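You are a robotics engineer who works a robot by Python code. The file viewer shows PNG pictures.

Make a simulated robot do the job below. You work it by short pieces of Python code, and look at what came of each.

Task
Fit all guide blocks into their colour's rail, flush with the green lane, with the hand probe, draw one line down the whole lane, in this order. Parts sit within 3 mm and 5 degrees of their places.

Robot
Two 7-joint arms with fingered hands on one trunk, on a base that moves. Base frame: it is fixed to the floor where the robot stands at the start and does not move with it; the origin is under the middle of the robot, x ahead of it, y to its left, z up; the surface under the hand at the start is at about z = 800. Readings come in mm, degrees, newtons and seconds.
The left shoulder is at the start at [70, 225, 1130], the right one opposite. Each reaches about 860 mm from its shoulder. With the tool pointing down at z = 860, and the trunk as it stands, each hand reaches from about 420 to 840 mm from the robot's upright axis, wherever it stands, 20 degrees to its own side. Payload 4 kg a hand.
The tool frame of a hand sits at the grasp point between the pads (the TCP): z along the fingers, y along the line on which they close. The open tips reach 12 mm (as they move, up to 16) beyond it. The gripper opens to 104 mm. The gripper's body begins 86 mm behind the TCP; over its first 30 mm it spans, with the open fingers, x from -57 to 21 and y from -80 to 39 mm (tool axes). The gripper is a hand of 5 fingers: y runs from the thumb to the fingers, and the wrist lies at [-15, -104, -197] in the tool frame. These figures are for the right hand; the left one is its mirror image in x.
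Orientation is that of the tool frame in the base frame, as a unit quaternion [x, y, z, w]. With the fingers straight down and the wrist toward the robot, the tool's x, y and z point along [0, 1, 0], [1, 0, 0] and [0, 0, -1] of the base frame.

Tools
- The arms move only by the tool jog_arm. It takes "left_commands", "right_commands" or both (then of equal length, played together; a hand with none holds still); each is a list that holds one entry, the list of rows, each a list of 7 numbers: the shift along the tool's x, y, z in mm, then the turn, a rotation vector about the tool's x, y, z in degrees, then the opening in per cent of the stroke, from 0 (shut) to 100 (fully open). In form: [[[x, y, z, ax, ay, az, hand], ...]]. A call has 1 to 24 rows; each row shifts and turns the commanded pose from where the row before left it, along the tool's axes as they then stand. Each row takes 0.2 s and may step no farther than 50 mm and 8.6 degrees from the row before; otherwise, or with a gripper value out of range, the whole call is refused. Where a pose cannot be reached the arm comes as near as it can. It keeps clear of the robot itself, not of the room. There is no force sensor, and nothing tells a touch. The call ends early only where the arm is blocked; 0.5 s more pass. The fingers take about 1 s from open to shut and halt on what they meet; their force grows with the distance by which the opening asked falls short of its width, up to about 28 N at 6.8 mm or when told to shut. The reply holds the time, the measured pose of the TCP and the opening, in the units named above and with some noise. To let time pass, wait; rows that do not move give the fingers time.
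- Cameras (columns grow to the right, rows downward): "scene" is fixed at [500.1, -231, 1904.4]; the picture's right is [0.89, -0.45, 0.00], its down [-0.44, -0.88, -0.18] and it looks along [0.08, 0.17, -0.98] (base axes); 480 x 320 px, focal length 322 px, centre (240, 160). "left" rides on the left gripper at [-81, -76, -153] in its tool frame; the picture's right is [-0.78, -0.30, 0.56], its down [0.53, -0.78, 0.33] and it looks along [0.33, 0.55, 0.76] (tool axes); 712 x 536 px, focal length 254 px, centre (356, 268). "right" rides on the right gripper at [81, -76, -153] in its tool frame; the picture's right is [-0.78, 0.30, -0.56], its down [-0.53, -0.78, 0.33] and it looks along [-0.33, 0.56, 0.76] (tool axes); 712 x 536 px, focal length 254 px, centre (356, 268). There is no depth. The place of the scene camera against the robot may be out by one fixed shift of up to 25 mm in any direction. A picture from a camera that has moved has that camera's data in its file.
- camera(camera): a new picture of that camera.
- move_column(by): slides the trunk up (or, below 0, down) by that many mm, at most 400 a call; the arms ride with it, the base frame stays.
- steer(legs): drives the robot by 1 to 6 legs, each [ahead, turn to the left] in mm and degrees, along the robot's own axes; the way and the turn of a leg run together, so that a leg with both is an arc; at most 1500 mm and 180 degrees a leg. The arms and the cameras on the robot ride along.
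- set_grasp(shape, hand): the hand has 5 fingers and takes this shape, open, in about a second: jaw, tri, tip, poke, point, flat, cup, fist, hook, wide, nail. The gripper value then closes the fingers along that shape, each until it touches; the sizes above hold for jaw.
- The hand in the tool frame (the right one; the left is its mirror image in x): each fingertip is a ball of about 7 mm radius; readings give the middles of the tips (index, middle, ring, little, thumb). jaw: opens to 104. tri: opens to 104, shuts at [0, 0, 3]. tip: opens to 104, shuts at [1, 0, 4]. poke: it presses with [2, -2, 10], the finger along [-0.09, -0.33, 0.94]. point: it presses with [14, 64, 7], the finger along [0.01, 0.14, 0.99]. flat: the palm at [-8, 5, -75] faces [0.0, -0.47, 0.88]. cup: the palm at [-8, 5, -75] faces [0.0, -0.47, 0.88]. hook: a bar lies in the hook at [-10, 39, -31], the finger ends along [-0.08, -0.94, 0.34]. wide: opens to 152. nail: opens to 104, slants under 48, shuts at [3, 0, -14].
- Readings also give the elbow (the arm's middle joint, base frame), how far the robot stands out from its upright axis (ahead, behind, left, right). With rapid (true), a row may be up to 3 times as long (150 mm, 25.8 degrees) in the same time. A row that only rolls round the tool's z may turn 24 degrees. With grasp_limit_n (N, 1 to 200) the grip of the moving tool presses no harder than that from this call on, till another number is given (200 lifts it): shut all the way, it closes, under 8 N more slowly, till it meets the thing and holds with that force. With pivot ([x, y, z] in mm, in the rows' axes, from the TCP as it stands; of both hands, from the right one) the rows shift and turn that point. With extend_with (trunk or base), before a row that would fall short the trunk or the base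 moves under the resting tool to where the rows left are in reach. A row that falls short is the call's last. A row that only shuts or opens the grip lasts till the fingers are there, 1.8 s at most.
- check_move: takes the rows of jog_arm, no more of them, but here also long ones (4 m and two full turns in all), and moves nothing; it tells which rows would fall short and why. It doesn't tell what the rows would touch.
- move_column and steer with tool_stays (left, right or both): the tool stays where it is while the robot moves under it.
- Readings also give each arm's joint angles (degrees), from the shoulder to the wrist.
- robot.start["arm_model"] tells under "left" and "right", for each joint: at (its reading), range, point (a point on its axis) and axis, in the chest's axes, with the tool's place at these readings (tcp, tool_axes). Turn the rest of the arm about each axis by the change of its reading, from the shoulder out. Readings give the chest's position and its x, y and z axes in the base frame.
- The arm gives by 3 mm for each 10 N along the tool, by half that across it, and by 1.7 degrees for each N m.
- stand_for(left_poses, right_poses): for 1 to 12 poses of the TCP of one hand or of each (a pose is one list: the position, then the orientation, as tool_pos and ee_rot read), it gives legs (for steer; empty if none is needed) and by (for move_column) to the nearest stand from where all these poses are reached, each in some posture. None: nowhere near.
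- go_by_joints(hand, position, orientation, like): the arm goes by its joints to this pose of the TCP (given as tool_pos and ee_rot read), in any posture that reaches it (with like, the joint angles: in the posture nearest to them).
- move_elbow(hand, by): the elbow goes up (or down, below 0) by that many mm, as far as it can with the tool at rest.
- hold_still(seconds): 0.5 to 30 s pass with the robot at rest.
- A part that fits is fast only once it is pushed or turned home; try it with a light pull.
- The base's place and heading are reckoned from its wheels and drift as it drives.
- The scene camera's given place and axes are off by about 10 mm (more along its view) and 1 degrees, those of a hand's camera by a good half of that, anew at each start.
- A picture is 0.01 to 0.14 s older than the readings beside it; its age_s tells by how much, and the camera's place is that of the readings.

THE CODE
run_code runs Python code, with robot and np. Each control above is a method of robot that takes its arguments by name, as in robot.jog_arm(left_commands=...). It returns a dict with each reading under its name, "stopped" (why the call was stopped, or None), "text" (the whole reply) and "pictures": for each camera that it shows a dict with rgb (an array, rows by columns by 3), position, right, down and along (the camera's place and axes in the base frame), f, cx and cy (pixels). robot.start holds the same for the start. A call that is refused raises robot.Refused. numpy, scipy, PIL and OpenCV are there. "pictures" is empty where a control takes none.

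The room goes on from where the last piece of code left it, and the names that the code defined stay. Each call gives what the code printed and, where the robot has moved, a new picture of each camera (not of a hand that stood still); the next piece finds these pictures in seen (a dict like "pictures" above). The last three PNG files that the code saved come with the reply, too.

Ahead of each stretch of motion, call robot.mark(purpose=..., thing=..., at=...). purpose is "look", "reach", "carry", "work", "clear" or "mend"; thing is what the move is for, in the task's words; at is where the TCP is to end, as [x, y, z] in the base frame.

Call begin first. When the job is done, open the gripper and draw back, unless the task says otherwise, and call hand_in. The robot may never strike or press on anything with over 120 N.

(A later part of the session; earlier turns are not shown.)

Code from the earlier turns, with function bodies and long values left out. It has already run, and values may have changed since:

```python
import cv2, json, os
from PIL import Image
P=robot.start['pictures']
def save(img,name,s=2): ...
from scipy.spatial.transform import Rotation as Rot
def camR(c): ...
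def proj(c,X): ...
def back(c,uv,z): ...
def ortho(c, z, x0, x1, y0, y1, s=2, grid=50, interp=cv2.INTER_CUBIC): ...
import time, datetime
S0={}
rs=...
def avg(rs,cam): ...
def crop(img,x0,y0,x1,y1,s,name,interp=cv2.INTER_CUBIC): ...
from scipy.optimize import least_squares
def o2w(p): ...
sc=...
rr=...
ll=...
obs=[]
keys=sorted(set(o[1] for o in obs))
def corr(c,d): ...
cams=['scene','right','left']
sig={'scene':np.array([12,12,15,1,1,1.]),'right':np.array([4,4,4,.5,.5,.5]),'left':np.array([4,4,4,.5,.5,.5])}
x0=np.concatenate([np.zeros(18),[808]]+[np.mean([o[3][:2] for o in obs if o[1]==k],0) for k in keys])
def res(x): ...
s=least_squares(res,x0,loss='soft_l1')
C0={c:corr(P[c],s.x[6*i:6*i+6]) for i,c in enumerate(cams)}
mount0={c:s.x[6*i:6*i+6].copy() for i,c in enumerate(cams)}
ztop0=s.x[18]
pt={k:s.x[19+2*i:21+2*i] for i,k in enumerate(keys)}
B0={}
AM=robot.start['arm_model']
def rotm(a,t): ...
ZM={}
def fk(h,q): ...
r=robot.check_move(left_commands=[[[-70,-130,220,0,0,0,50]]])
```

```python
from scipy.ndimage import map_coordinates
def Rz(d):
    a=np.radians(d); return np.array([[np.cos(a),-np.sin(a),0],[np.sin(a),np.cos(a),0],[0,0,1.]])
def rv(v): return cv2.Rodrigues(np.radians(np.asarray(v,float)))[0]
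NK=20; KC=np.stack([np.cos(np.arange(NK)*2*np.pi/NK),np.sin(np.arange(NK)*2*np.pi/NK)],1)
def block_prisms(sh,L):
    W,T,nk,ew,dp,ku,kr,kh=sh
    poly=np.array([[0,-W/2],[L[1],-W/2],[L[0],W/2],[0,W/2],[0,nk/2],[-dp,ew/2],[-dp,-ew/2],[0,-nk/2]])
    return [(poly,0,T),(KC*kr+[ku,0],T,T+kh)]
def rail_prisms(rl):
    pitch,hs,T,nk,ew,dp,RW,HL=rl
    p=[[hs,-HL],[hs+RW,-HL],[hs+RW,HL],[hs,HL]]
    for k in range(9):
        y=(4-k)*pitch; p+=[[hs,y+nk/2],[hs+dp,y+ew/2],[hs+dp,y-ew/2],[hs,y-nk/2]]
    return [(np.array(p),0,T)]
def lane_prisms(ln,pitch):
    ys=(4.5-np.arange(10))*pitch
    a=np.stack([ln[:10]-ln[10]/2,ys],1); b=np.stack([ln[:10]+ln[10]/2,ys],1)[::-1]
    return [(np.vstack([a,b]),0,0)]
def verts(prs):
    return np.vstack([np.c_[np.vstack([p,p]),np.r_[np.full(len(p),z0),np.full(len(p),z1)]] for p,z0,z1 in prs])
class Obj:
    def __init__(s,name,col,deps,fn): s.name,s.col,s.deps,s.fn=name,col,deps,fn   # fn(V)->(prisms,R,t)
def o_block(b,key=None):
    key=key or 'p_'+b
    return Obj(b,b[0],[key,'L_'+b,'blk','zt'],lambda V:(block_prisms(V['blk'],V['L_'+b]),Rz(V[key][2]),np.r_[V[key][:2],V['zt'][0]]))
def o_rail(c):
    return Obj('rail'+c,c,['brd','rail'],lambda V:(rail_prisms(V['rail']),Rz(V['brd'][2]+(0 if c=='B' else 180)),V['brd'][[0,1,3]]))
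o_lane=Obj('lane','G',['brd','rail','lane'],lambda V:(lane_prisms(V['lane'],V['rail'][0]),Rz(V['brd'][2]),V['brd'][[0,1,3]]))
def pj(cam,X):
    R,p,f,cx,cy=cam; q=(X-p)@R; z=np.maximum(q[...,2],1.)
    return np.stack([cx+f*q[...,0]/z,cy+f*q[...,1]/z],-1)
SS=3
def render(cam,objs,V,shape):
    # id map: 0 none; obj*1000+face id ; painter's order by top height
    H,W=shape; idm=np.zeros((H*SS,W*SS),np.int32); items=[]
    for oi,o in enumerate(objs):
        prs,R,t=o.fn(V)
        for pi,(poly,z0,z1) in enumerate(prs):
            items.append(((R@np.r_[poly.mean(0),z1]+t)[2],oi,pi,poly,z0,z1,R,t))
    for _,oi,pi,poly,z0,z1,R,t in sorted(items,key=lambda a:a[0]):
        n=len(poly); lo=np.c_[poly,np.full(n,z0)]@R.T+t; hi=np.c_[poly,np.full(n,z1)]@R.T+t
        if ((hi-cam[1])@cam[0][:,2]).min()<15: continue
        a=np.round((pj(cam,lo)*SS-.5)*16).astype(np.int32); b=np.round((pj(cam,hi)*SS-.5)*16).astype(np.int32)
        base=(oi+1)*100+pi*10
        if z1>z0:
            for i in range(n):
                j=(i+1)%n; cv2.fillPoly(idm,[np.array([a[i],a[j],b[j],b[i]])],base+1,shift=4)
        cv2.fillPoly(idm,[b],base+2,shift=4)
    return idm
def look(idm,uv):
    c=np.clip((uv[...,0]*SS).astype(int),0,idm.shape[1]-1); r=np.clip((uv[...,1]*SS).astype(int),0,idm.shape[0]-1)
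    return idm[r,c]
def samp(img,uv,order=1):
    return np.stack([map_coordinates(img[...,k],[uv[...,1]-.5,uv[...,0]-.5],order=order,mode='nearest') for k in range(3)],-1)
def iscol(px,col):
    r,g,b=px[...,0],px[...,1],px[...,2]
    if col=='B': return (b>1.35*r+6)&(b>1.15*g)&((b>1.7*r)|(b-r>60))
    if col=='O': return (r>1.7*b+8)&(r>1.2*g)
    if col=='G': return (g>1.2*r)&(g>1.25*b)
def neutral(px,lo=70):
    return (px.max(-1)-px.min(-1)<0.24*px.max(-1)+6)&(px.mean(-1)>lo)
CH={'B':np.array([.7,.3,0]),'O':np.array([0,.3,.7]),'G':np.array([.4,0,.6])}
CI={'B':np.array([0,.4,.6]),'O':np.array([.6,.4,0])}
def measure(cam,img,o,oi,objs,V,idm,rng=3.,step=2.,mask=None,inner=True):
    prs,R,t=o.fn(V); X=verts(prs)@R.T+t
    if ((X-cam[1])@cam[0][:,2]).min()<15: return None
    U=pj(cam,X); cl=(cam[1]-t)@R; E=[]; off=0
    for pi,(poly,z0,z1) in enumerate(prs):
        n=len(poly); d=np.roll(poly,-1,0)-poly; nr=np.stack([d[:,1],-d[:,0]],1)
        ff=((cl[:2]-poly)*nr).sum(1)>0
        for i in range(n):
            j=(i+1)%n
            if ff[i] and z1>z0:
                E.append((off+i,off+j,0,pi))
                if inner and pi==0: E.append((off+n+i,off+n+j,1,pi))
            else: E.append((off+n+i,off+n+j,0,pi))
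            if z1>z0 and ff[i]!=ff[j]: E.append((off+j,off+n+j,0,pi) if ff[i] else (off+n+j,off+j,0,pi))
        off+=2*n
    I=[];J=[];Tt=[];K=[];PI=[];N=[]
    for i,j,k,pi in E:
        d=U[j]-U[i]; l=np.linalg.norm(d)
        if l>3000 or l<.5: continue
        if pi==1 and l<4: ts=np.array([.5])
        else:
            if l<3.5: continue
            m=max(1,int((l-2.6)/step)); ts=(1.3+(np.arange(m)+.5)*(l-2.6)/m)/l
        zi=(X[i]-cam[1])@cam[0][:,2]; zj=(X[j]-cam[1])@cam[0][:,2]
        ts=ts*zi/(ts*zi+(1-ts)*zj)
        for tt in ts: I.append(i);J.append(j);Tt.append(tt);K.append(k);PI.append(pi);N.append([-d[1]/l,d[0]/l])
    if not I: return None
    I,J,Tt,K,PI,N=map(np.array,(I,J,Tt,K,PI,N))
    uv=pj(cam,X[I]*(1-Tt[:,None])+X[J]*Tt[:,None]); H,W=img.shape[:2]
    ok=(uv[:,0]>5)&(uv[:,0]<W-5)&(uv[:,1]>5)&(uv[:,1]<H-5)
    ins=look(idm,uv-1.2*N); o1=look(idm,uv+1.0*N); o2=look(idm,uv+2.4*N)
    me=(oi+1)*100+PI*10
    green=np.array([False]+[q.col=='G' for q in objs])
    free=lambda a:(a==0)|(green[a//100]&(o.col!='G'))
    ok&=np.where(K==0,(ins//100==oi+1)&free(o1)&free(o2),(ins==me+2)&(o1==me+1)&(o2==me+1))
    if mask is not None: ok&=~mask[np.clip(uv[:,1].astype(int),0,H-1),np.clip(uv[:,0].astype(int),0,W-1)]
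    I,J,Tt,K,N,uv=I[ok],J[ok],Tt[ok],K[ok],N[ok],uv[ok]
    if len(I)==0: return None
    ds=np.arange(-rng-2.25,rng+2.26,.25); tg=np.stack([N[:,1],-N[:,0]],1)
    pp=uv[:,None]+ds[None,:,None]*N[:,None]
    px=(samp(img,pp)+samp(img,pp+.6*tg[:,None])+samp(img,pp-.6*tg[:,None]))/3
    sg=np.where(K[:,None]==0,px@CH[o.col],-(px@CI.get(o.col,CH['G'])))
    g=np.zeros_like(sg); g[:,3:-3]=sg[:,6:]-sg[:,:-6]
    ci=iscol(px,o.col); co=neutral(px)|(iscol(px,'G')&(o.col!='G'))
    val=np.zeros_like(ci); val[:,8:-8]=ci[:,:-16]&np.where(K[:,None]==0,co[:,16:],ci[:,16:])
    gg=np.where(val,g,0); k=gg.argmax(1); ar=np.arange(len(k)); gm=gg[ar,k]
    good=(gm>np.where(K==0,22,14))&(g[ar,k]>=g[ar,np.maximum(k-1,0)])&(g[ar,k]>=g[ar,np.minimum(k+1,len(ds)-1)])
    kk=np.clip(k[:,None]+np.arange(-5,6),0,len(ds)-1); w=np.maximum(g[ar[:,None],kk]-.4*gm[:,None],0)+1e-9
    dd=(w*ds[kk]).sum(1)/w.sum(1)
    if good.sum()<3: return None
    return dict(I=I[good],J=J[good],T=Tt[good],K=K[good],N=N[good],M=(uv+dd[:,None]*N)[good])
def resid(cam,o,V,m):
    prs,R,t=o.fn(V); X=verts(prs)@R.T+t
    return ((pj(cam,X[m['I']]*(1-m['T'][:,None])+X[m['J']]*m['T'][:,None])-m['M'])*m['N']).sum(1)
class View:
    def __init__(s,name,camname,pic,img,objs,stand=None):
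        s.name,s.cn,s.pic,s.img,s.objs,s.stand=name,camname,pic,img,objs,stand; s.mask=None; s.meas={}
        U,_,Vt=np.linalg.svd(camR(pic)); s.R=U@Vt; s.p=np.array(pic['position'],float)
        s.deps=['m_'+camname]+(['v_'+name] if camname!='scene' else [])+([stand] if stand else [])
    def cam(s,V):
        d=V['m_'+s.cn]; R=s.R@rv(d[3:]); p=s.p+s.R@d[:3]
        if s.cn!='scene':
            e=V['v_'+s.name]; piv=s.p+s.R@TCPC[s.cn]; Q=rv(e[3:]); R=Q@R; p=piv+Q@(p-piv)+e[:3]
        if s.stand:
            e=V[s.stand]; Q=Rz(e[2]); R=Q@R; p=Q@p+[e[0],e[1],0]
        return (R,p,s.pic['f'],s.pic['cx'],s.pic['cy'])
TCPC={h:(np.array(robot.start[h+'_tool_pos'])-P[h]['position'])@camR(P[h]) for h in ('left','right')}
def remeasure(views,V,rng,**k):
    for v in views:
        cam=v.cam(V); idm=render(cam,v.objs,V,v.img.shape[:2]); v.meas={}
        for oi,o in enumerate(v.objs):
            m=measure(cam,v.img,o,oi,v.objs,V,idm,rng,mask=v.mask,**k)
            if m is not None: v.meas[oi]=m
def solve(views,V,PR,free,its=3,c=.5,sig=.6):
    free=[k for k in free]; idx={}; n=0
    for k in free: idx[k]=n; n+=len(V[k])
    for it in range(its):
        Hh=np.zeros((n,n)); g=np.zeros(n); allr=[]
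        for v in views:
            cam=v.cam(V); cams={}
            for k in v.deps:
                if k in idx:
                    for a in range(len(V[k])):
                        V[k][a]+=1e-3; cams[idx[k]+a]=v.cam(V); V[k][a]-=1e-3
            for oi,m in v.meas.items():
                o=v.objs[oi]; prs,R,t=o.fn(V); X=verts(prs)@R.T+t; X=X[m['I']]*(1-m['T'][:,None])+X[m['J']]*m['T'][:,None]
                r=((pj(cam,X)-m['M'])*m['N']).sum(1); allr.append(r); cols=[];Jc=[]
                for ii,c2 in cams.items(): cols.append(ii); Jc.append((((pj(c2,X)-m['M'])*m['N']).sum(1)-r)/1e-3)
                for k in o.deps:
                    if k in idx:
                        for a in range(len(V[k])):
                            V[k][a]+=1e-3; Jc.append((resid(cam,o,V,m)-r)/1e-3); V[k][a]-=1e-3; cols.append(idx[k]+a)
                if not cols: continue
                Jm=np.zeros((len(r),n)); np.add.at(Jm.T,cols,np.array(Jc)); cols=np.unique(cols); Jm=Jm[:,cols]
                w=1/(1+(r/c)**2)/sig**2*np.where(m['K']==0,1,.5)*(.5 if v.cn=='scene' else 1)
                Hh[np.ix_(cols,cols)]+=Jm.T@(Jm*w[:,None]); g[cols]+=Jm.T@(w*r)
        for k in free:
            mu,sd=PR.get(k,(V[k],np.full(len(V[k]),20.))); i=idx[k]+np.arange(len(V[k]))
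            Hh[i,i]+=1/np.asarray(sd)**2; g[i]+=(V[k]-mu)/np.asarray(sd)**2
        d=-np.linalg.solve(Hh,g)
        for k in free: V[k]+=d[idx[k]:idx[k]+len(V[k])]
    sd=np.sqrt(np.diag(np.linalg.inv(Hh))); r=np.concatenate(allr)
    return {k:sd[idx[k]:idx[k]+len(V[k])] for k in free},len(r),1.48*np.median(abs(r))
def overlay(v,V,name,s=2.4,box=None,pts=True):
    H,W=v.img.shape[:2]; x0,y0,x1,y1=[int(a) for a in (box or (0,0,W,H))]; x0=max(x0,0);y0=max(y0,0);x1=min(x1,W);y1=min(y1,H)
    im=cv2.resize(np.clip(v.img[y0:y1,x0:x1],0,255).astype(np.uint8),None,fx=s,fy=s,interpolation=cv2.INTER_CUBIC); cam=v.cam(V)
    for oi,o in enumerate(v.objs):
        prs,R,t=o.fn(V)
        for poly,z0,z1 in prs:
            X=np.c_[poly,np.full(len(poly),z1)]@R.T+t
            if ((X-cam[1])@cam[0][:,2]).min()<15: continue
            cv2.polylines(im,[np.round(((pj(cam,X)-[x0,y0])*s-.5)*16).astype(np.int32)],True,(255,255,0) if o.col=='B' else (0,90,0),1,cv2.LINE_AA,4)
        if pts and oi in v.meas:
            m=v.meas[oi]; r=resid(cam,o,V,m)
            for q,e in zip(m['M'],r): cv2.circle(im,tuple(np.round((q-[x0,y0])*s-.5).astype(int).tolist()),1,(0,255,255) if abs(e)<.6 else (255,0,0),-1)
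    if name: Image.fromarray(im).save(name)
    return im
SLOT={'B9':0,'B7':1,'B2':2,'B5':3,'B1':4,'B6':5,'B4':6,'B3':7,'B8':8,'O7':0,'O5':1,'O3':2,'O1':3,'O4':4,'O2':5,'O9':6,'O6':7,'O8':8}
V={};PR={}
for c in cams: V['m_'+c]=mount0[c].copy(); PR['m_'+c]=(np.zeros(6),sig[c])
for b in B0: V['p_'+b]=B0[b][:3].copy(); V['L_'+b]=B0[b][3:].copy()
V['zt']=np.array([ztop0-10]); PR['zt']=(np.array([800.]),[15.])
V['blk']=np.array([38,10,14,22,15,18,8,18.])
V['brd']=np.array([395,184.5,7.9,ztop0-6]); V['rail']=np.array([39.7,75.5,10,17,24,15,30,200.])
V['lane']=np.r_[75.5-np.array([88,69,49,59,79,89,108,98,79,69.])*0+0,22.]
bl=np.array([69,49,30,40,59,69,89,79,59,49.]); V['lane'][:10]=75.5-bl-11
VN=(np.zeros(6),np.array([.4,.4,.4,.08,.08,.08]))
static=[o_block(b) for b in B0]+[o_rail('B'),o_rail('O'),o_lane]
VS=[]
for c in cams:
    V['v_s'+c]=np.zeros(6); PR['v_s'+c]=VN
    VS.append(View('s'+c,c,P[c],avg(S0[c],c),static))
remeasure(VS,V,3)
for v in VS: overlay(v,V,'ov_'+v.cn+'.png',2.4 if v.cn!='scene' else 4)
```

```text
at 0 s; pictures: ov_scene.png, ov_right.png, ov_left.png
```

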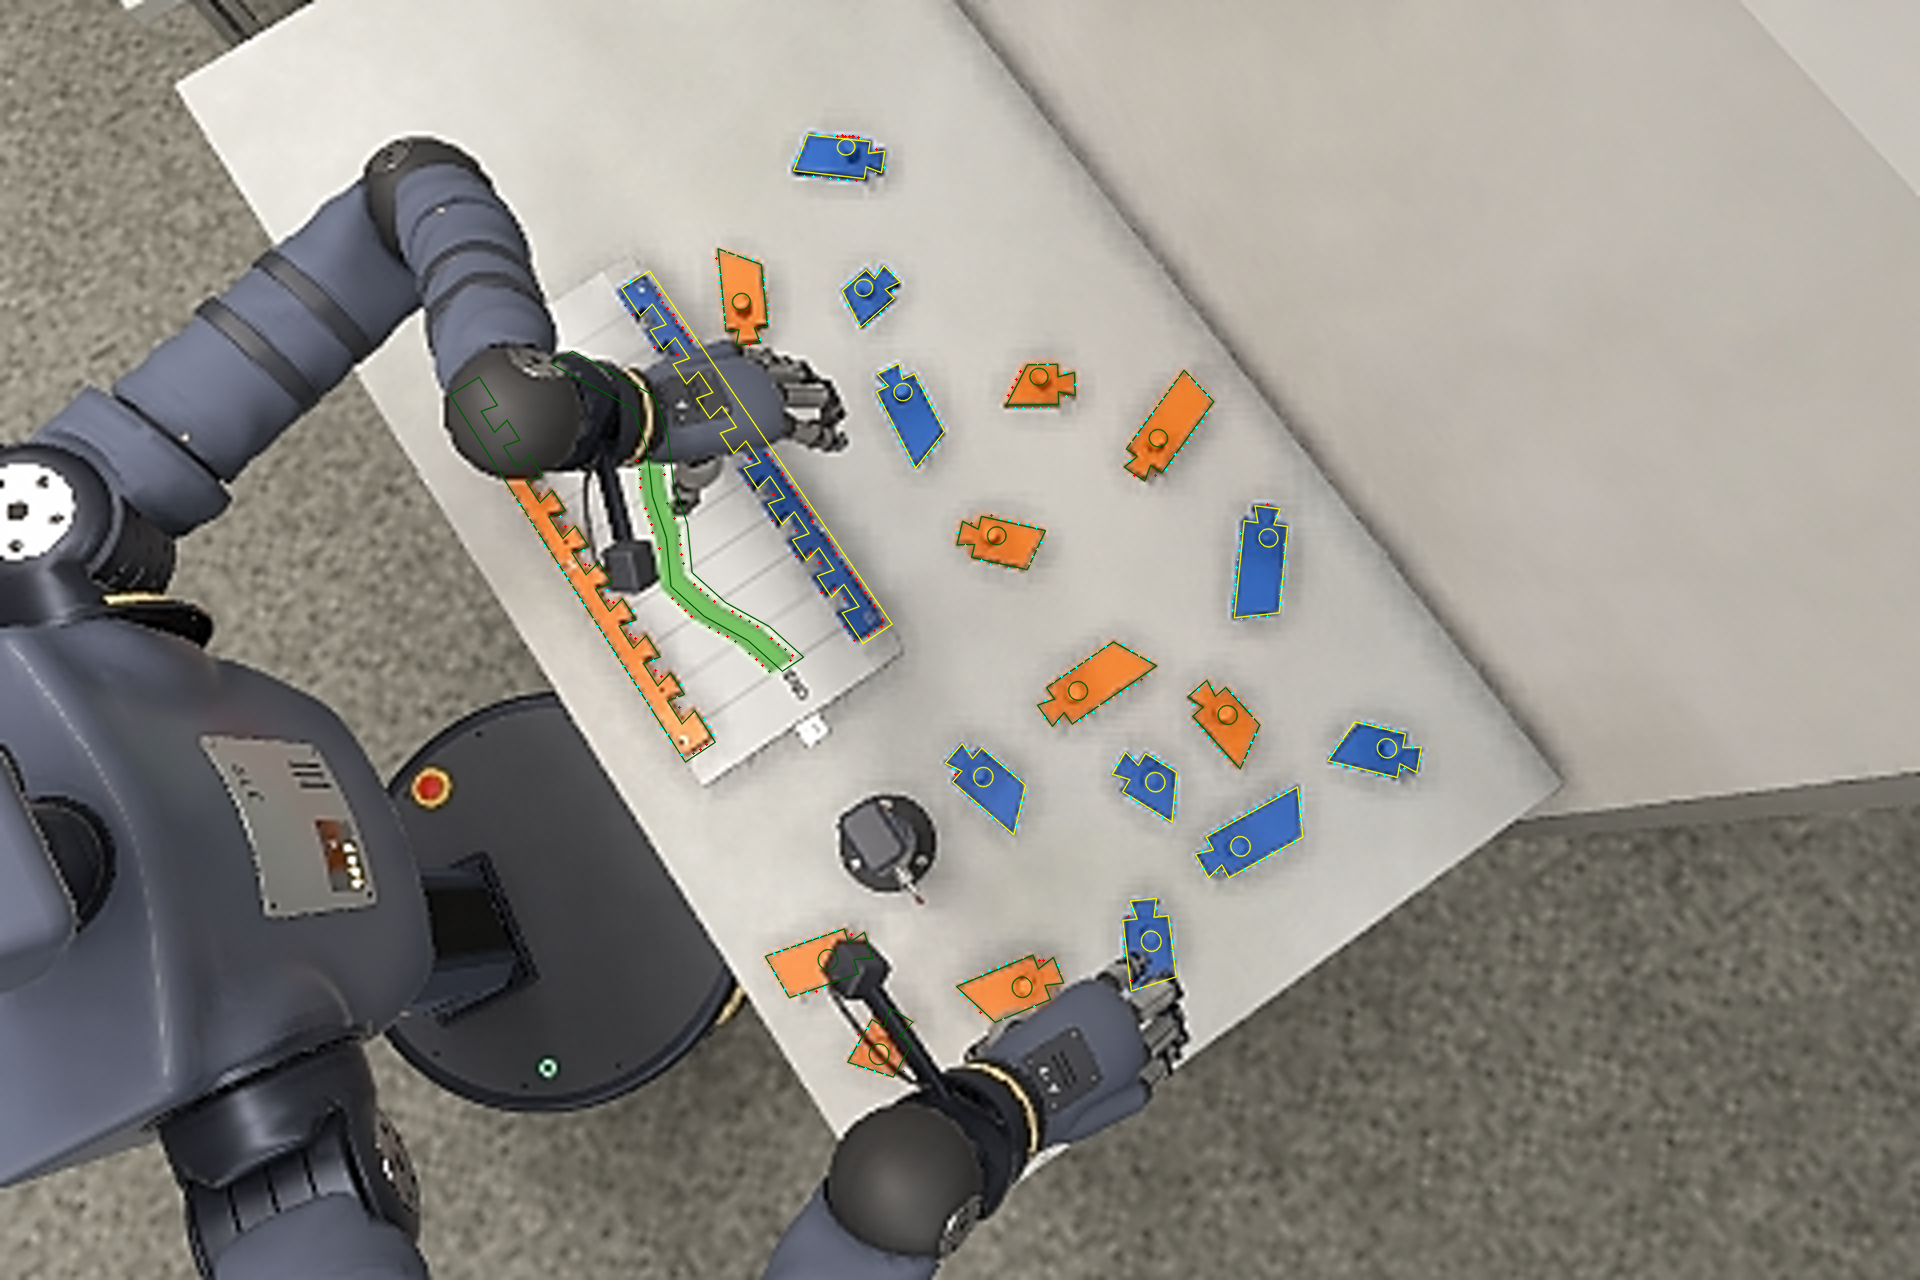

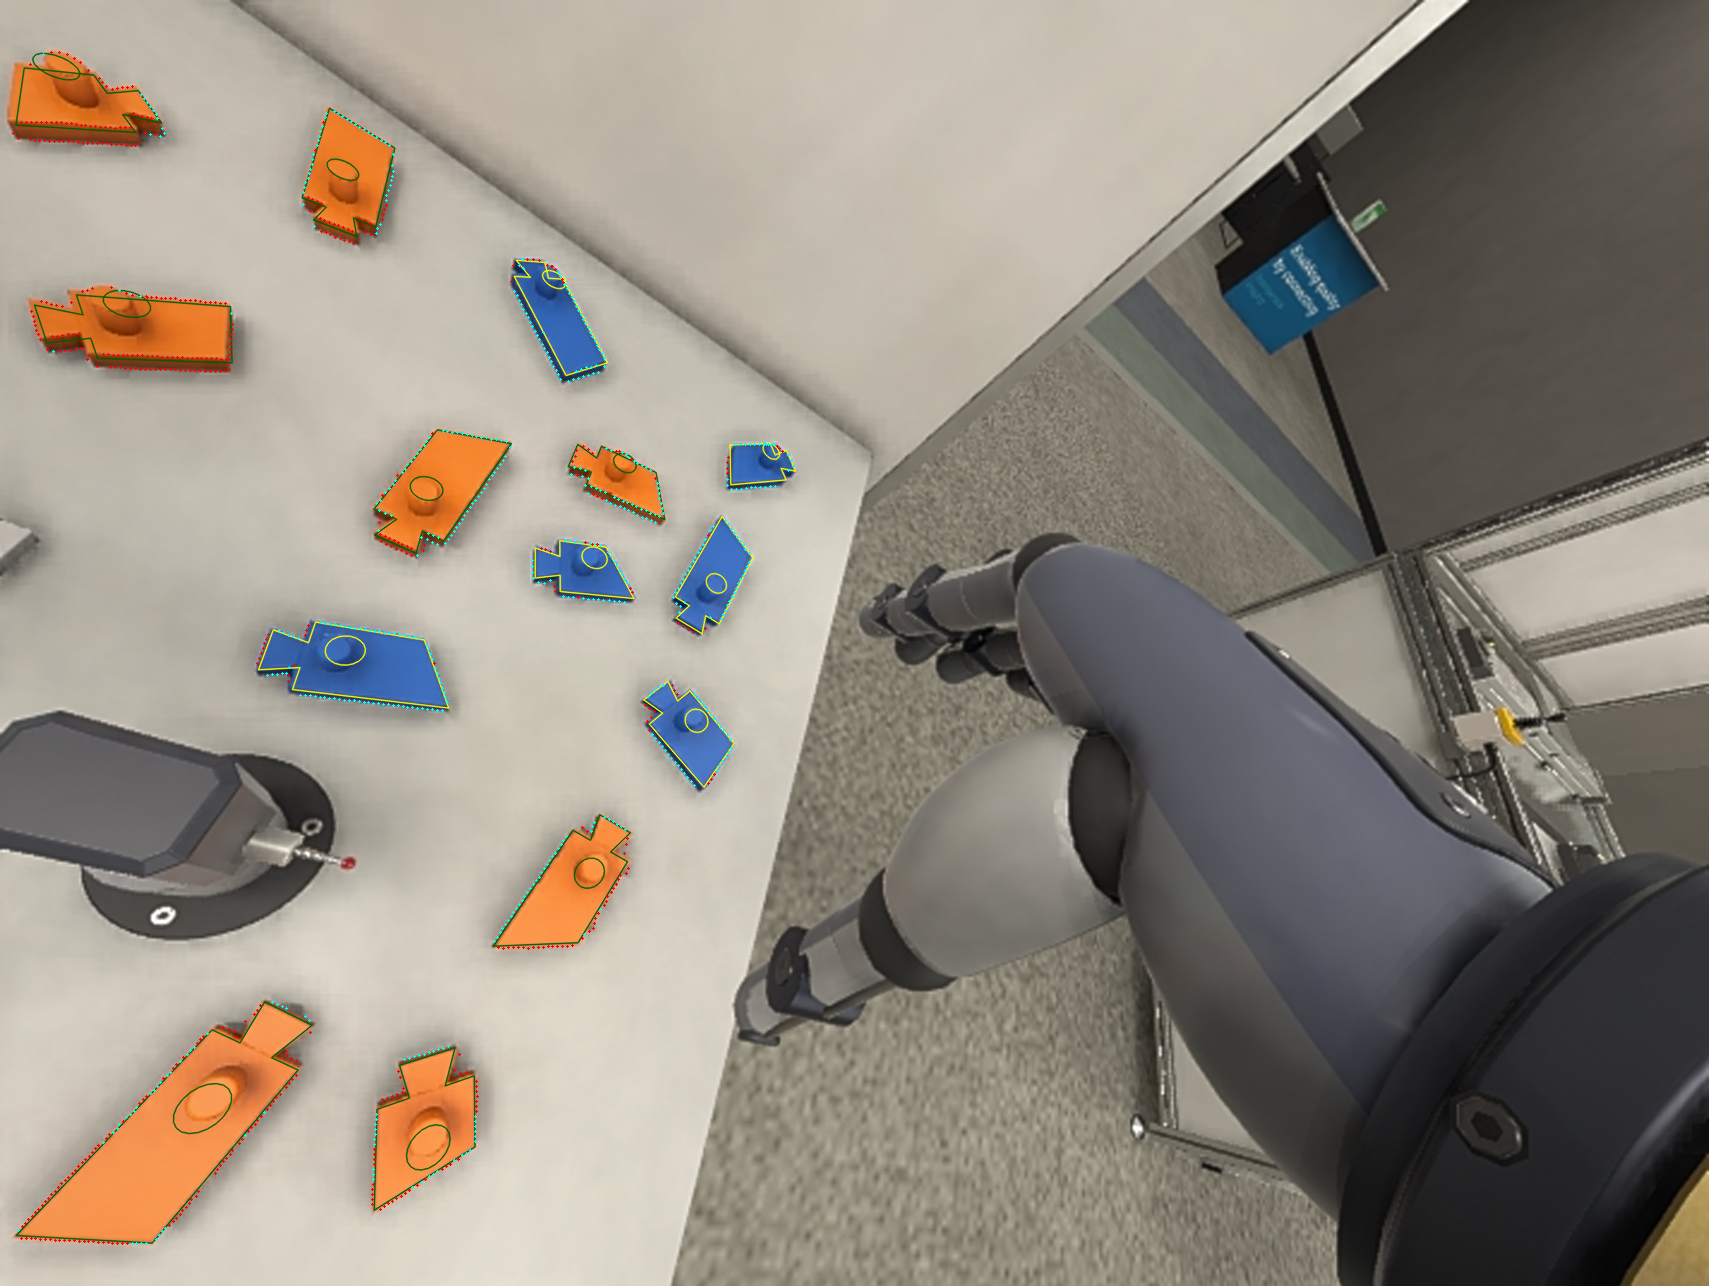

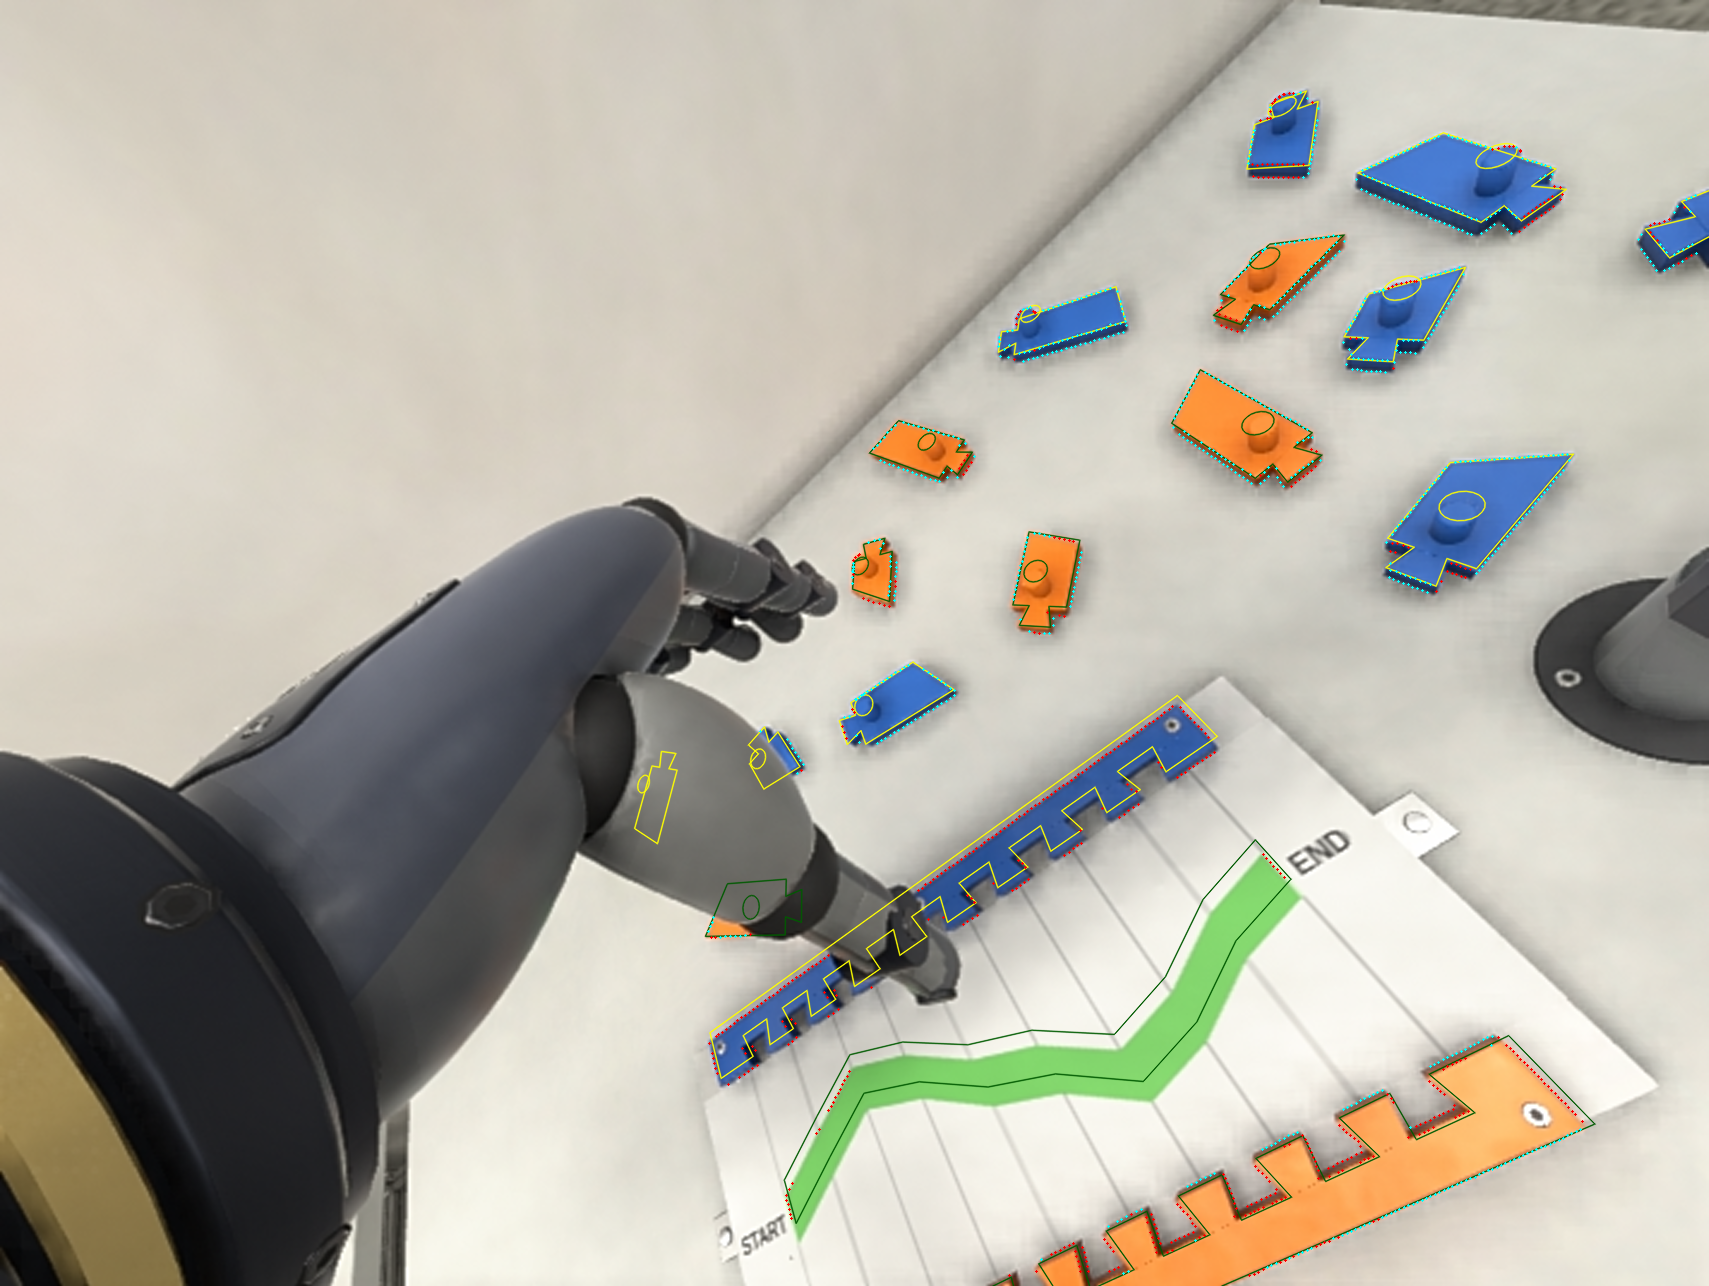

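```python
V['brd']=np.array([392.7,189.8,7.9,ztop0-8]); V['rail']=np.array([39.7,73.7,9,17,24,15,30,201.]); V['lane'][:10]=73.7-bl-11-3
V['blk'][5]=15; V['blk'][7]=16
t0=time.time()
for rng,c in ((5,2),(4,1.5),(3,1),(2,.6)):
    remeasure(VS,V,rng); sd,n,e=solve(VS,V,PR,['brd','rail','lane'],2,c); print(n,e,time.time()-t0)
for rng,c in ((3,1),(2,.6),(1.5,.4)):
    remeasure(VS,V,rng); sd,n,e=solve(VS,V,PR,list(V),2,c); print(n,e,time.time()-t0)
np.set_printoptions(suppress=True,linewidth=170,precision=2)
for k in V: print(k,V[k].round(2),sd[k].round(2))
overlay(VS[2],V,'ov_left.png',4,(280,20,712,536))
```

```text
3339 0.35147593894030854 0.7322068214416504
3352 0.34429734457384925 1.5417206287384033
3340 0.33719563196659574 2.2198777198791504
3321 0.33053703787354805 2.8686318397521973
3343 0.16026358767029278 4.036580324172974
3365 0.15154371103812944 5.192556142807007
3368 0.1459275777050721 6.316467523574829
m_scene [-5.53  5.85 -9.73  0.49 -0.7  -0.27] [6.18 6.06 7.26 0.3  0.31 0.3 ]
m_right [-0.11 -2.27  3.22  0.59  0.92 -0.07] [2.74 2.71 2.66 0.2  0.16 0.24]
m_left [ 0.59  2.11 -1.45  0.45  0.16  0.07] [2.64 2.72 2.64 0.19 0.14 0.24]
p_B1 [703.24 410.51 148.17] [4.82 5.97 2.55]
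L_B1 [70.36 59.5 ] [5.86 5.73]
p_B2 [ 658.37  292.6  -163.86] [3.84 4.65 2.56]
L_B2 [40.27 31.37] [2.33 4.26]
p_B3 [628.66 199.34 -89.77] [3.22 3.85 0.6 ]
L_B3 [60.48 79.44] [1.24 1.36]
p_B4 [ 863.03  -62.12 -124.35] [4.42 3.15 0.44]
L_B4 [79.75 89.45] [1.01 1.14]
p_B5 [ 866.97 -294.11  139.14] [4.59 3.66 0.62]
L_B5 [59.86 41.19] [1.03 0.89]
p_B6 [ 686.86 -298.45    2.22] [3.31 3.25 0.37]
L_B6 [89.09 70.08] [1.07 0.94]
p_B7 [ 656.82 -204.41  -58.  ] [3.01 2.76 0.49]
L_B7 [30.93 49.73] [0.65 0.73]
p_B8 [ 610.61 -314.96 -112.74] [2.96 3.24 0.49]
L_B8 [50.   59.91] [0.95 0.97]
p_B9 [ 532.78 -135.57  -66.68] [2.49 2.44 0.35]
L_B9 [50.43 69.44] [0.59 0.75]
p_O1 [532.51 308.28  72.71] [3.63 5.5  1.37]
L_O1 [79.39 59.79] [3.84 4.83]
p_O2 [760.18 132.64 154.67] [3.81 3.59 0.54]
L_O2 [50.21 31.79] [0.78 1.23]
p_O3 [795.07  34.76  28.27] [3.93 3.18 0.4 ]
L_O3 [89.82 80.3 ] [1.24 1.18]
p_O4 [628.7   40.7  -40.13] [2.9  2.86 0.4 ]
L_O4 [59.91 50.12] [0.69 0.62]
p_O5 [ 626.57 -126.96    8.25] [2.8  2.53 0.36]
L_O5 [70.21 89.06] [0.86 1.03]
p_O6 [ 743.27 -180.42  -76.45] [3.53 2.87 0.49]
L_O6 [40.58 59.33] [0.78 0.84]
p_O7 [ 512.42 -320.54  175.05] [2.72 3.22 0.46]
L_O7 [51.56 70.12] [0.76 0.91]
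p_O8 [ 381.54 -232.42  172.25] [2.73 2.77 0.35]
L_O8 [59.94 69.44] [0.63 0.72]
p_O9 [ 383.87 -303.44 -147.12] [2.84 3.15 0.55]
L_O9 [30.65 40.43] [0.49 0.54]
zt [815.82] [4.73]
blk [38.18  9.72 14.64 23.25 13.77 15.18  7.65 17.54] [0.37 0.15 0.52 0.39 0.17 0.27 0.28 0.4 ]
brd [394.8  183.89   8.18 822.99] [2.97 3.73 0.3  4.93]
rail [ 39.39  72.89  10.93  15.6   23.92  13.69  29.55 197.15] [0.41 0.76 0.38 0.39 0.53 0.16 0.32 2.05]
lane [-10.09   9.85  29.39  19.76  -0.03  -9.78 -29.56 -19.99  -0.27   9.74  23.47] [0.45 0.35 0.41 0.32 0.21 0.22 0.35 0.26 0.17 0.24 0.26]
v_sscene [0. 0. 0. 0. 0. 0.] [0.4  0.4  0.4  0.08 0.08 0.08]
v_sright [ 0.04  0.   -0.02 -0.02 -0.02 -0.  ] [0.4  0.4  0.4  0.08 0.08 0.08]
v_sleft [-0.03  0.    0.   -0.01 -0.01 -0.01] [0.4  0.4  0.4  0.08 0.08 0.08]
at 0 s; pictures: none, as the robot has not moved
```

```python
def Rax(ax,a):
    a=np.asarray(a,float); c,s=np.cos(a),np.sin(a); R=np.zeros(a.shape+(3,3)); i,j,k={'x':(0,1,2),'y':(1,2,0),'z':(2,0,1)}[ax]
    R[...,i,i]=1;R[...,j,j]=c;R[...,k,k]=c;R[...,j,k]=-s;R[...,k,j]=s; return R
TA0=np.array([[0,.7986,-.6018],[1,0,0],[0,-.6018,-.7986]])
RNG=np.array(AM['left']['range'])
Rdown=np.array([[0,1,0],[1,0,0],[0,0,-1.]])
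def Ryaw(p): return Rz(p)@Rdown
SW=np.radians(np.arange(-180,180,6.))
def wrap(a): return (np.asarray(a)+180)%360-180
def ik_all(h,p,R,sw=SW):
    # p,R in the chest frame -> joints (n,7), elbows (n,3), wrist
    s=1 if h=='left' else -1; S=np.array([70,225.*s,0]); Wp=p+R@[15*s,-104,-197.]; d=Wp-S; D=np.linalg.norm(d)
    a=np.array([20,0,-330.]); b=np.array([-20,0,-310.]); la,lb=np.linalg.norm(a),np.linalg.norm(b)
    c=(D*D-la*la-lb*lb)/(2*la*lb)
    if c>=1: return np.zeros((0,7)),np.zeros((0,3)),Wp
    q4=np.arccos(max(c,-1))+np.arctan2(20,330)+np.arctan2(20,310)
    R4=Rax('y',-q4); w0=a+R4@b; e1=w0/np.linalg.norm(w0); e2=a-(a@e1)*e1; e2/=np.linalg.norm(e2); F0=np.stack([e1,e2,np.cross(e1,e2)],1)
    f1=d/D; up=np.array([0,0,1.])-f1[2]*f1; up/=np.linalg.norm(up); sd=np.cross(up,f1)*s
    f2=np.cos(sw)[:,None]*up+np.sin(sw)[:,None]*sd
    R3=np.stack([np.tile(f1,(len(sw),1)),f2,np.cross(f1,f2)],2)@F0.T
    E=S+R3@a
    A=Rot.from_matrix(R3).as_euler('YXZ'); Bw=Rot.from_matrix(np.swapaxes(R3@R4,1,2)@(R@TA0.T)).as_euler('ZYZ')
    Q=[];Es=[]
    for A2 in (A,np.c_[A[:,0]+np.pi,np.pi-A[:,1],A[:,2]+np.pi]):
        for B2 in (Bw,np.c_[Bw[:,0]+np.pi,-Bw[:,1],Bw[:,2]+np.pi]):
            q=np.degrees(np.c_[-A2[:,0],s*A2[:,1],s*A2[:,2],np.full(len(sw),q4),s*B2[:,0],-B2[:,1],s*B2[:,2]])
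            Q.append(wrap(q)); Es.append(E)
    return np.vstack(Q),np.vstack(Es),Wp
def margin(Q): return np.minimum(Q-RNG[:,0],RNG[:,1]-Q)
import warnings; warnings.filterwarnings('ignore')
for h in ('left','right'):
    Q,E,_=ik_all(h,np.array(AM[h]['tcp']),np.array(AM[h]['tool_axes']).T,np.radians(np.arange(-180,180,.5)))
    i=np.argmin(abs(Q-AM[h]['at']).sum(1)); print(Q[i],E[i],AM[h]['at'])
def segd(A,B,pt):
    d=B-A; t=np.clip(((pt-A)*d).sum(-1)/(d*d).sum(-1),0,1); return np.linalg.norm(A+t[...,None]*d-pt,axis=-1)
def boxd(X,lo,hi): 
    q=np.maximum(np.maximum(lo-X,X-hi),0); return np.linalg.norm(q,axis=-1)
PROBE=dict(c=np.array([437,-162.]),top=968.)
def probe_d(X):
    r=np.maximum(np.linalg.norm(X[...,:2]-PROBE['c'],axis=-1)-32,0); d1=np.hypot(r,np.maximum(X[...,2]-PROBE['top'],0))
    d2=segd(np.array([437,-162,900.]),np.array([445,-222,900.]),X)-12
    return np.minimum(d1,d2)
def hand_spheres(h):
    s=1 if h=='right' else -1
    L=[(0,-22,-5,12),(0,-40,-35,15),(0,-50,-65,22),(5,25,-5,12),(-12,25,-5,12),(-5,42,-40,22),(-35,35,-40,22),(-5,30,-75,25),(-35,25,-75,25),
       (-15,-20,-100,45),(-15,-50,-130,45),(-15,-78,-165,45),(-15,-104,-197,52),(81,-76,-153,26),(50,-80,-160,15)]
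    A=np.array(L,float); A[:,0]*=s; return A
def wall_d(X): return (912-0.14*X[...,1]-X[...,0])*.99
TLO,THI=np.array([-150,-150,-330.]),np.array([140,150,150.])
def evalpose(h,p,R,th,hz,bx=0):
    Rb=Rz(th); o=np.array([bx*np.cos(np.radians(th)),bx*np.sin(np.radians(th)),1130+hz])
    HS=hand_spheres(h); X=p+HS[:,:3]@R.T
    room=min((probe_d(X)-HS[:,3]).min(),(wall_d(X)-HS[:,3]).min())
    body=(boxd((X-o)@Rb,TLO,THI)-HS[:,3]).min()
    Q,E,Wp=ik_all(h,(p-o)@Rb,Rb.T@R)
    if len(Q)==0: return None
    mg=margin(Q); mg[:,3]=np.minimum(Q[:,3]-22,144-Q[:,3]+4)
    ok=mg.min(1)>0
    if not ok.any(): return None
    Q,E,mg=Q[ok],E[ok],mg[ok].min(1)
    ts=np.linspace(0,1,6)[None,:,None]; FA=E[:,None]*(1-ts)+Wp*ts
    cb=(boxd(FA,TLO,THI)-50).min(1); FW=FA@Rb.T+o
    cr=np.minimum((probe_d(FW)-50).min(1),FW[...,2].min(1)-55-850)
    sc=np.minimum(np.minimum(mg,np.minimum(cb,body)+5),np.minimum(cr,room))
    i=sc.argmax(); return sc[i],Q[i],E[i]@Rb.T+o
def knob_xy(b):
    x,y,a=V['p_'+b]; return np.array([x,y])+V['blk'][5]*np.array([np.cos(np.radians(a)),np.sin(np.radians(a))])
def slot_pose(b,V=V,gap=0.):
    k=SLOT[b]; pitch,hs=V['rail'][:2]; sg=1 if b[0]=='B' else -1
    o=Rz(V['brd'][2])@[sg*(hs-gap),(4-k)*pitch,0]+V['brd'][[0,1,3]]
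    return o,V['brd'][2]+(180 if b[0]=='B' else 0)
def slot_knob(b):
    o,a=slot_pose(b); return (o+Rz(a)@[V['blk'][5],0,0])[:2]
YAWS=np.arange(-180,180,15)
t0=time.time(); TAB={}
for th in (0,20):
  for b in SLOT:
    for h in ('left','right'):
      for hz in (-50,100,250):
        for nm,xy,z in (('pick',knob_xy(b),835),('place',slot_knob(b),842)):
            row=[]
            for ps in YAWS:
                e=evalpose(h,np.r_[xy,z],Ryaw(ps),th,hz); row.append(-99 if e is None else e[0])
            TAB[th,b,h,hz,nm]=np.array(row)
print(time.time()-t0)
def fmt(r): return ''.join('.' if v<0 else str(min(9,int(v/4))) for v in r)
for th in (0,20):
  print('heading',th,' yaw -180..165; pick at hz -50,100,250 | place')
  for b in SLOT:
    d=wrap(slot_pose(b)[1]-V['p_'+b][2])
    for h in ('left','right'):
        print(b,h[0],'%4d'%d,*[fmt(TAB[th,b,h,hz,'pick']) for hz in (-50,100,250)],'|',*[fmt(TAB[th,b,h,hz,'place']) for hz in (-50,100,250)])
```

```text
678
O3 r  -20 ........................ ........................ ........................ | ..............012333210. .............012333321.. .............01233220...
O1 l  -64 233568999999888765443332 444579999999999977655544 ......2589999999999740.. | 6676653210......01245455 799987654321111233445567 999999999988888755566778
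O1 r  -64 ........................ ........................ ........................ | ............012345554321 ...........0123455554320 ............1234444321..
O4 l   48 .....37999999976531..... ......269999987540...... .........245541......... | 777664321......012455556 899987654321122334445667 999999999988887544556778
O4 r   48 ........245789999850.... .........246788875...... ............121......... | 10.........0124566766543 1.........01245667766532 ..........0134566665431.
O2 l -146 .........4789874........ ..........24542......... ........................ | 788765321.....0124555667 899987654322223334455667 999999999998886455556678
O2 r -146 ........................ ........................ ........................ | 3210.....001345677887754 210......012356788887654 .........123456788776531
O9 l  155 .....01100.............. .....00100.............. ........................ | 7887654210...01245566667 899998654333334444555677 999999999999975445556678
O9 r  155 4433333110.0012356798755 665444411333345689999997 887445511499999999999999 | 532210001123455556799876 432110001123468889999875 20....001235678999987653
O6 l   84 ........................ ........................ ........................ | 899875432100113455556667 899998765433444445555677 999999999999975445556677
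O6 r   84 ........26899864........ .........145542......... ........................ | 654322222234544445689998 654322222234576678999987 432111122345899999999865
O8 l -164 ........000............. ........000............. ........000............. | 899986542211234544445567 899999865545544444445567 789999999999965544444456
O8 r -164 ........00....000...020. ........033222100...020. ........066432100...020. | 765433333445433334679998 765433333345565667899998 544333334456899999999987
heading 20  yaw -180..165; pick at hz -50,100,250 | place
B9 l -105 ........................ ........................ ........................ | 334578999998766765544333 555789999999999876655555 .....257999999999877752.
B9 r -105 211..1220.........399853 211..1220.........399853 211..1220.........398753 | ............12345665431. ............0234555431.. ..............12232.....
B7 l -113 ........................ ........................ ........................ | 344679999997766766554433 556799999999999866655555 ....0368999999999877641.
B7 r -113 123433456789999999986421 ...356678999999999851... ......369999999851...... | ..........01345677776541 ...........124567776541. ............02345543....
B2 l   -7 .........589999764...... ..........4678763....... ........................ | 345689999987667765544443 556899999999999866655555 ....1479999999998776530.
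B2 r   -7 ...........1356664...... .............2331....... ........................ | 2.......0123457899998764 .........023457889987641 ...........1345677663...
B5 l   49 ........................ ........................ ........................ | 445799999987777766554433 557899999999998765555545 ....157999999999876542..
B5 r   49 .........13430.......... ........................ ........................ | 431000011234678999999986 2......01234578999999865 .........0235678888762..
B1 l   40 ............1331........ ........................ ........................ | 446799999987778766544333 456899999999998765544334 ....15799999999875432...
B1 r   40 ........................ ........................ ........................ | 653222223445788899999998 543211223345689999999987 ........124568999999851.
B6 l -174 ........................ ........................ ........................ | 346799999988788654333223 345789999999997654332222 ....0479999999875431....
B6 r -174 ...2545678999999974..... ....15789999999973...... .......25788864......... | 754433334556777778999999 765433334456789999999999 ......023467899999999741
B4 l  -47 ........................ ........................ ........................ | 235689999998887543221111 134578999999986543221111 .....37899998765421.....
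B4 r  -47 ..........0210.......... ........................ ........................ | 765444455567766667999999 876554445556788899999999 1....2345568999999999864
B3 l  -82 .......16899876531...... ........057776542....... ........................ | 124568999999875432100000 .02457899999875432100... .....2578888765320......
B3 r  -82 ........3467999999972... .........25689999962.... ............24431....... | 765444445656554556899998 876555555556777789999999 432345556668999999999986
B8 l  -59 ........................ ........................ ........................ | .024567899876543210..... ..0245788887654320...... ......45677654320.......
B8 r  -59 455443457888999999975433 466556779999999999975433 ...157999999999963...... | 755544445565444456799998 876655555556766778999999 655566666678999999999997
O7 l -166 ........................ ........................ ........................ | 556789986532111123444444 678899999765444454445556 789999999999999996666667
O7 r -166 665556544322346799999876 655555546622678999999986 788888546622699999998777 | 0...........012345565432 ............012345555431 .............023444431..
O5 l    0 ........................ ........................ ........................ | 566799875432101123455445 678999998765444454455556 789999999999999975566667
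O5 r    0 223233445678999999998643 ..244556789999999999641. ......3799999999963..... | 310........0123567777654 20.........0234567777653 ............12455666542.
O3 l  -20 ........................ ........................ ........................ | 667899865321111234555555 778999997654444554455556 889999999999999865556667
O3 r  -20 ..........146653........ ............01.......... ........................ | 53210....001235678999876 4210.....012345788998765 ..........02345678877642
O1 l  -64 .....379999999987655420. ......269999999998653... .........368999874...... | 678999764321111245555555 779999987654444444555566 789999999999999755555667
O1 r  -64 ...........1345667651... ............13455551.... ........................ | 654321111122356666789998 643211111122356889999987 31......0123567899998765
O4 l   48 ........2333210......... .........12210.......... ........................ | 678999764321122356555556 789999987654455545555566 679999999999998655555556
O4 r   48 ....1234567899999999863. .....04667899999999850.. ........15799999851..... | 875433222233565445578999 865433222233457777899999 543211112334579999999987
O2 l -146 ........................ ........................ ........................ | 689999765322223554444455 689999997655555544444455 567899999999997544444444
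O2 r -146 ..........25788750...... ...........03442........ ........................ | 987554333445543333457899 987554333334566566789999 765433333345689999999998
O9 l  155 ........................ ........................ ........................ | 578999865433345443333345 578999998766665433333334 456789999999996543332233
O9 r  155 6654210......01235667777 765444311112234567899999 997445511488999999999999 | 987665544455321112346799 998765544444554445678999 987655444445689999999999
O6 l   84 ........................ ........................ ........................ | 467899876544454322211223 456899998777754322211223 234678999999986432211111
O6 r   84 .....25678999999961..... ......169999999850...... .........245541......... | 987666555543210001235689 988765555444443334568999 998766555545699999999999
O8 l -164 ........................ ........................ ........................ | 345689986655643211000012 245678999888643211000012 0134678999987654210.....
O8 r -164 ................0...020. ........010011100...020. ........066432100...020. | 9876656654210....0234678 988765554444332234567898 999776555545799999999998
at 0 s; pictures: none, as the robot has not moved
```

```python
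def plan(b,h,th,hz,step=10):
    d=float(wrap(slot_pose(b)[1]-V['p_'+b][2])); out=[]
    for ps in np.arange(-180,180,step):
        e1=evalpose(h,np.r_[knob_xy(b),835],Ryaw(ps),th,hz)
        e2=evalpose(h,np.r_[slot_knob(b),842],Ryaw(ps+d),th,hz) if e1 is not None and e1[0]>0 else None
        out.append(-99 if e2 is None else min(e1[0],e2[0]))
    return d,np.array(out)
print('yaw index: -180 step 10; marks at -90,0,90'); print(' '*9+'|        '*4)
for b in ('O1','O4','O2','B1','B2','B3'):
    print(b,'%5d'%plan(b,'left',0,0)[0],*[fmt(plan(b,'left',0,hz)[1]) for hz in (0,60,120)])
for th in (25,35):
  print('right, heading',th)
  for b in ('O3','O5','O7','O9','O6','O8','B5','B2','B7','B9','B6','B4','B3','B8','O2','O4'):
    rs=[plan(b,'right',th,hz) for hz in (0,80,160)]
    print(b,'%5d'%rs[0][0],*[fmt(r[1]) for r in rs])
```

```text
yaw index: -180 step 10; marks at -90,0,90
         |        |        |        |        
O1   -64 334456777877665443210.........012333 444567778988776554322100000001223444 433345678999988766544322222223334445
O4    48 .......010.......0112345543......... ........1110000011234445430......... .........13222223333444530..........
O2  -146 .............14678877652............ ..............245666642............. ...............0234431..............
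B1    40 ..............33445554554443........ ..............04556555544441........ ...............035665555530.........
B2    -7 ........03688765543333344454443..... .........1468877655444455545540..... ..........04689877666666665530......
B3   -82 ......03667899999999876655554430.... .......146899999999998777665530..... ........046899999999999887763.......
right, heading 25
O3   -20 ..............11112234541........... ...............012233430............ ...................0................
O5     0 3332100......00011234566788999887544 43210.........0012234567788998876544 ..............00123445677888875320..
O7  -166 23445667754433321210.............001 2345554444455542110..............011 23455666654554321.................01
O9   155 5433211110.........01223455666555555 544443333210100011223445667666555555 444454446520134444556678877665555544
O6    84 .......332100000011234567752........ ........3432222223345667752......... .........04555555567788630..........
O8  -164 ......................000.....0210.. ............00....0011000.....0210.. ............0333333221000.....0210..
B5    49 .............24555430............... ..............01221................. ....................................
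B2    -7 ................244667888753........ .................2456777642......... ...................123321...........
B7  -113 234554444441............011234554332 .1245555541..............012345310.. ....13552.................0122......
B9  -105 21110..01.................0123455543 21110..0..................0123345543 21110......................012344543
B6  -174 ....3566556779999876655444442....... .....25667789999998765555541........ .......3589999999877655542..........
B4   -47 ..............0321100............... ................11100............... ....................................
B3   -82 ...........245444444455556554442.... ............2555555555555666652..... .............0365555555566753.......
B8   -59 567665544555544444555554433334454444 567765556665555555555555555555666555 345767777766665555555566887765321111
O2  -146 ..............2568776655442......... ...............14677665441.......... .................1234320............
O4    48 0..022333334456544444456678999986532 ......2333344555665566778999998642.. ........133445567888889999998641....
right, heading 35
O3   -20 ............233333445566641......... .............2333344556641.......... ...............233445531............
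O5     0 455544322222222233455677777889987554 555543322222222233455679999999998766 445432211111122233456789999999876544
O7  -166 456777766543322212443221000000111223 456788987545544212432210000000011233 456787777545674212320.........011234
O9   155 322100............011234556665565554 443322111110000011233456677765555554 334343332420133234566788887766555444
O6    84 .....22210........001234556630...... ......2332111000112234556753........ ........3334443444556778640.........
O8  -164 ......................000.....010... ..................0011000.....0210.. ............0322232221000.....0210..
B5    49 ...........14677777641.............. ............134555431............... ...............000..................
B2    -7 ..............3556677899999863...... ...............35667789999863....... ................145788887641........
B7  -113 445676555445653221111122334456765433 45667665566542......1122334456765444 .02457677530...........123445531....
B9  -105 21110..01221..............0356677543 21110..0121...............0356677543 21110..01.................0345677543
B6  -174 .024445667668999998765554444420..... ...14677778899999988766555541....... .....1468999999999988766641.........
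B4   -47 .............34321100............... .............13321100............... ...............021100...............
B3   -82 ........134455555555444454332222330. .........035566555555554455444443... ...........14666555555555677763.....
B8   -59 678987776555444444444432211122334555 677887766666655555544454433334456655 567888788876665555555556666666544344
O2  -146 ............35789987766665552....... .............357998777666552........ ..............035778776652..........
O4    48 443333333444554332222234456789999765 444444445555555544444455678999998765 .....135554444456766777899999986421.
at 0 s; pictures: none, as the robot has not moved
```

```python
def tool_of(rd,h):
    return np.array(rd[h+'_tool_pos'],float),Rot.from_quat(rd[h+'_ee_rot']).as_matrix()
NOM={'left':(np.array([-81,-76,-153.]),),'right':(np.array([81,-76,-153.]),)}
for h in ('left','right'):
    p,R=tool_of(robot.start,h); print(h,(P[h]['position']-p)@R, (R.T@camR(P[h])).round(4).T)
def tipview(v,V,rd,h,name,s=8):
    p,R=tool_of(rd,h); cam=v.cam(V); T=np.array(rd[h+'_fingertips'])@R.T+p
    uv=pj(cam,T); x0,y0=(uv.min(0)-30).astype(int); x1,y1=(uv.max(0)+30).astype(int); s=min(s,1000/(y1-y0))
    im=cv2.resize(np.clip((v.img[y0:y1,x0:x1]/255)**.7*255,0,255).astype(np.uint8),None,fx=s,fy=s,interpolation=cv2.INTER_CUBIC)
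    for X in T:
        d=X-cam[1]; d/=np.linalg.norm(d); a=np.cross(d,[1,0,0]); a/=np.linalg.norm(a); b=np.cross(d,a)
        c=pj(cam,X+7*(KC[:,:1]*a+KC[:,1:]*b)); cv2.polylines(im,[np.round(((c-[x0,y0])*s-.5)*16).astype(np.int32)],True,(255,0,0),1,cv2.LINE_AA,4)
    if name: Image.fromarray(im).save(name)
    return im
a=tipview(VS[2],V,robot.start,'left',None); b=tipview(VS[1],V,robot.start,'right',None)
n=min(len(a),len(b)); Image.fromarray(np.hstack([a[:n],b[:n]])).save('a.png')
```

```text
left [ -80.78  -77.58 -152.72] [[-0.78 -0.3   0.55]
 [ 0.53 -0.78  0.33]
 [ 0.33  0.55  0.76]]
right [  81.69  -77.97 -153.73] [[-0.78  0.29 -0.55]
 [-0.53 -0.78  0.33]
 [-0.33  0.56  0.76]]
at 0 s; pictures: a.png
```

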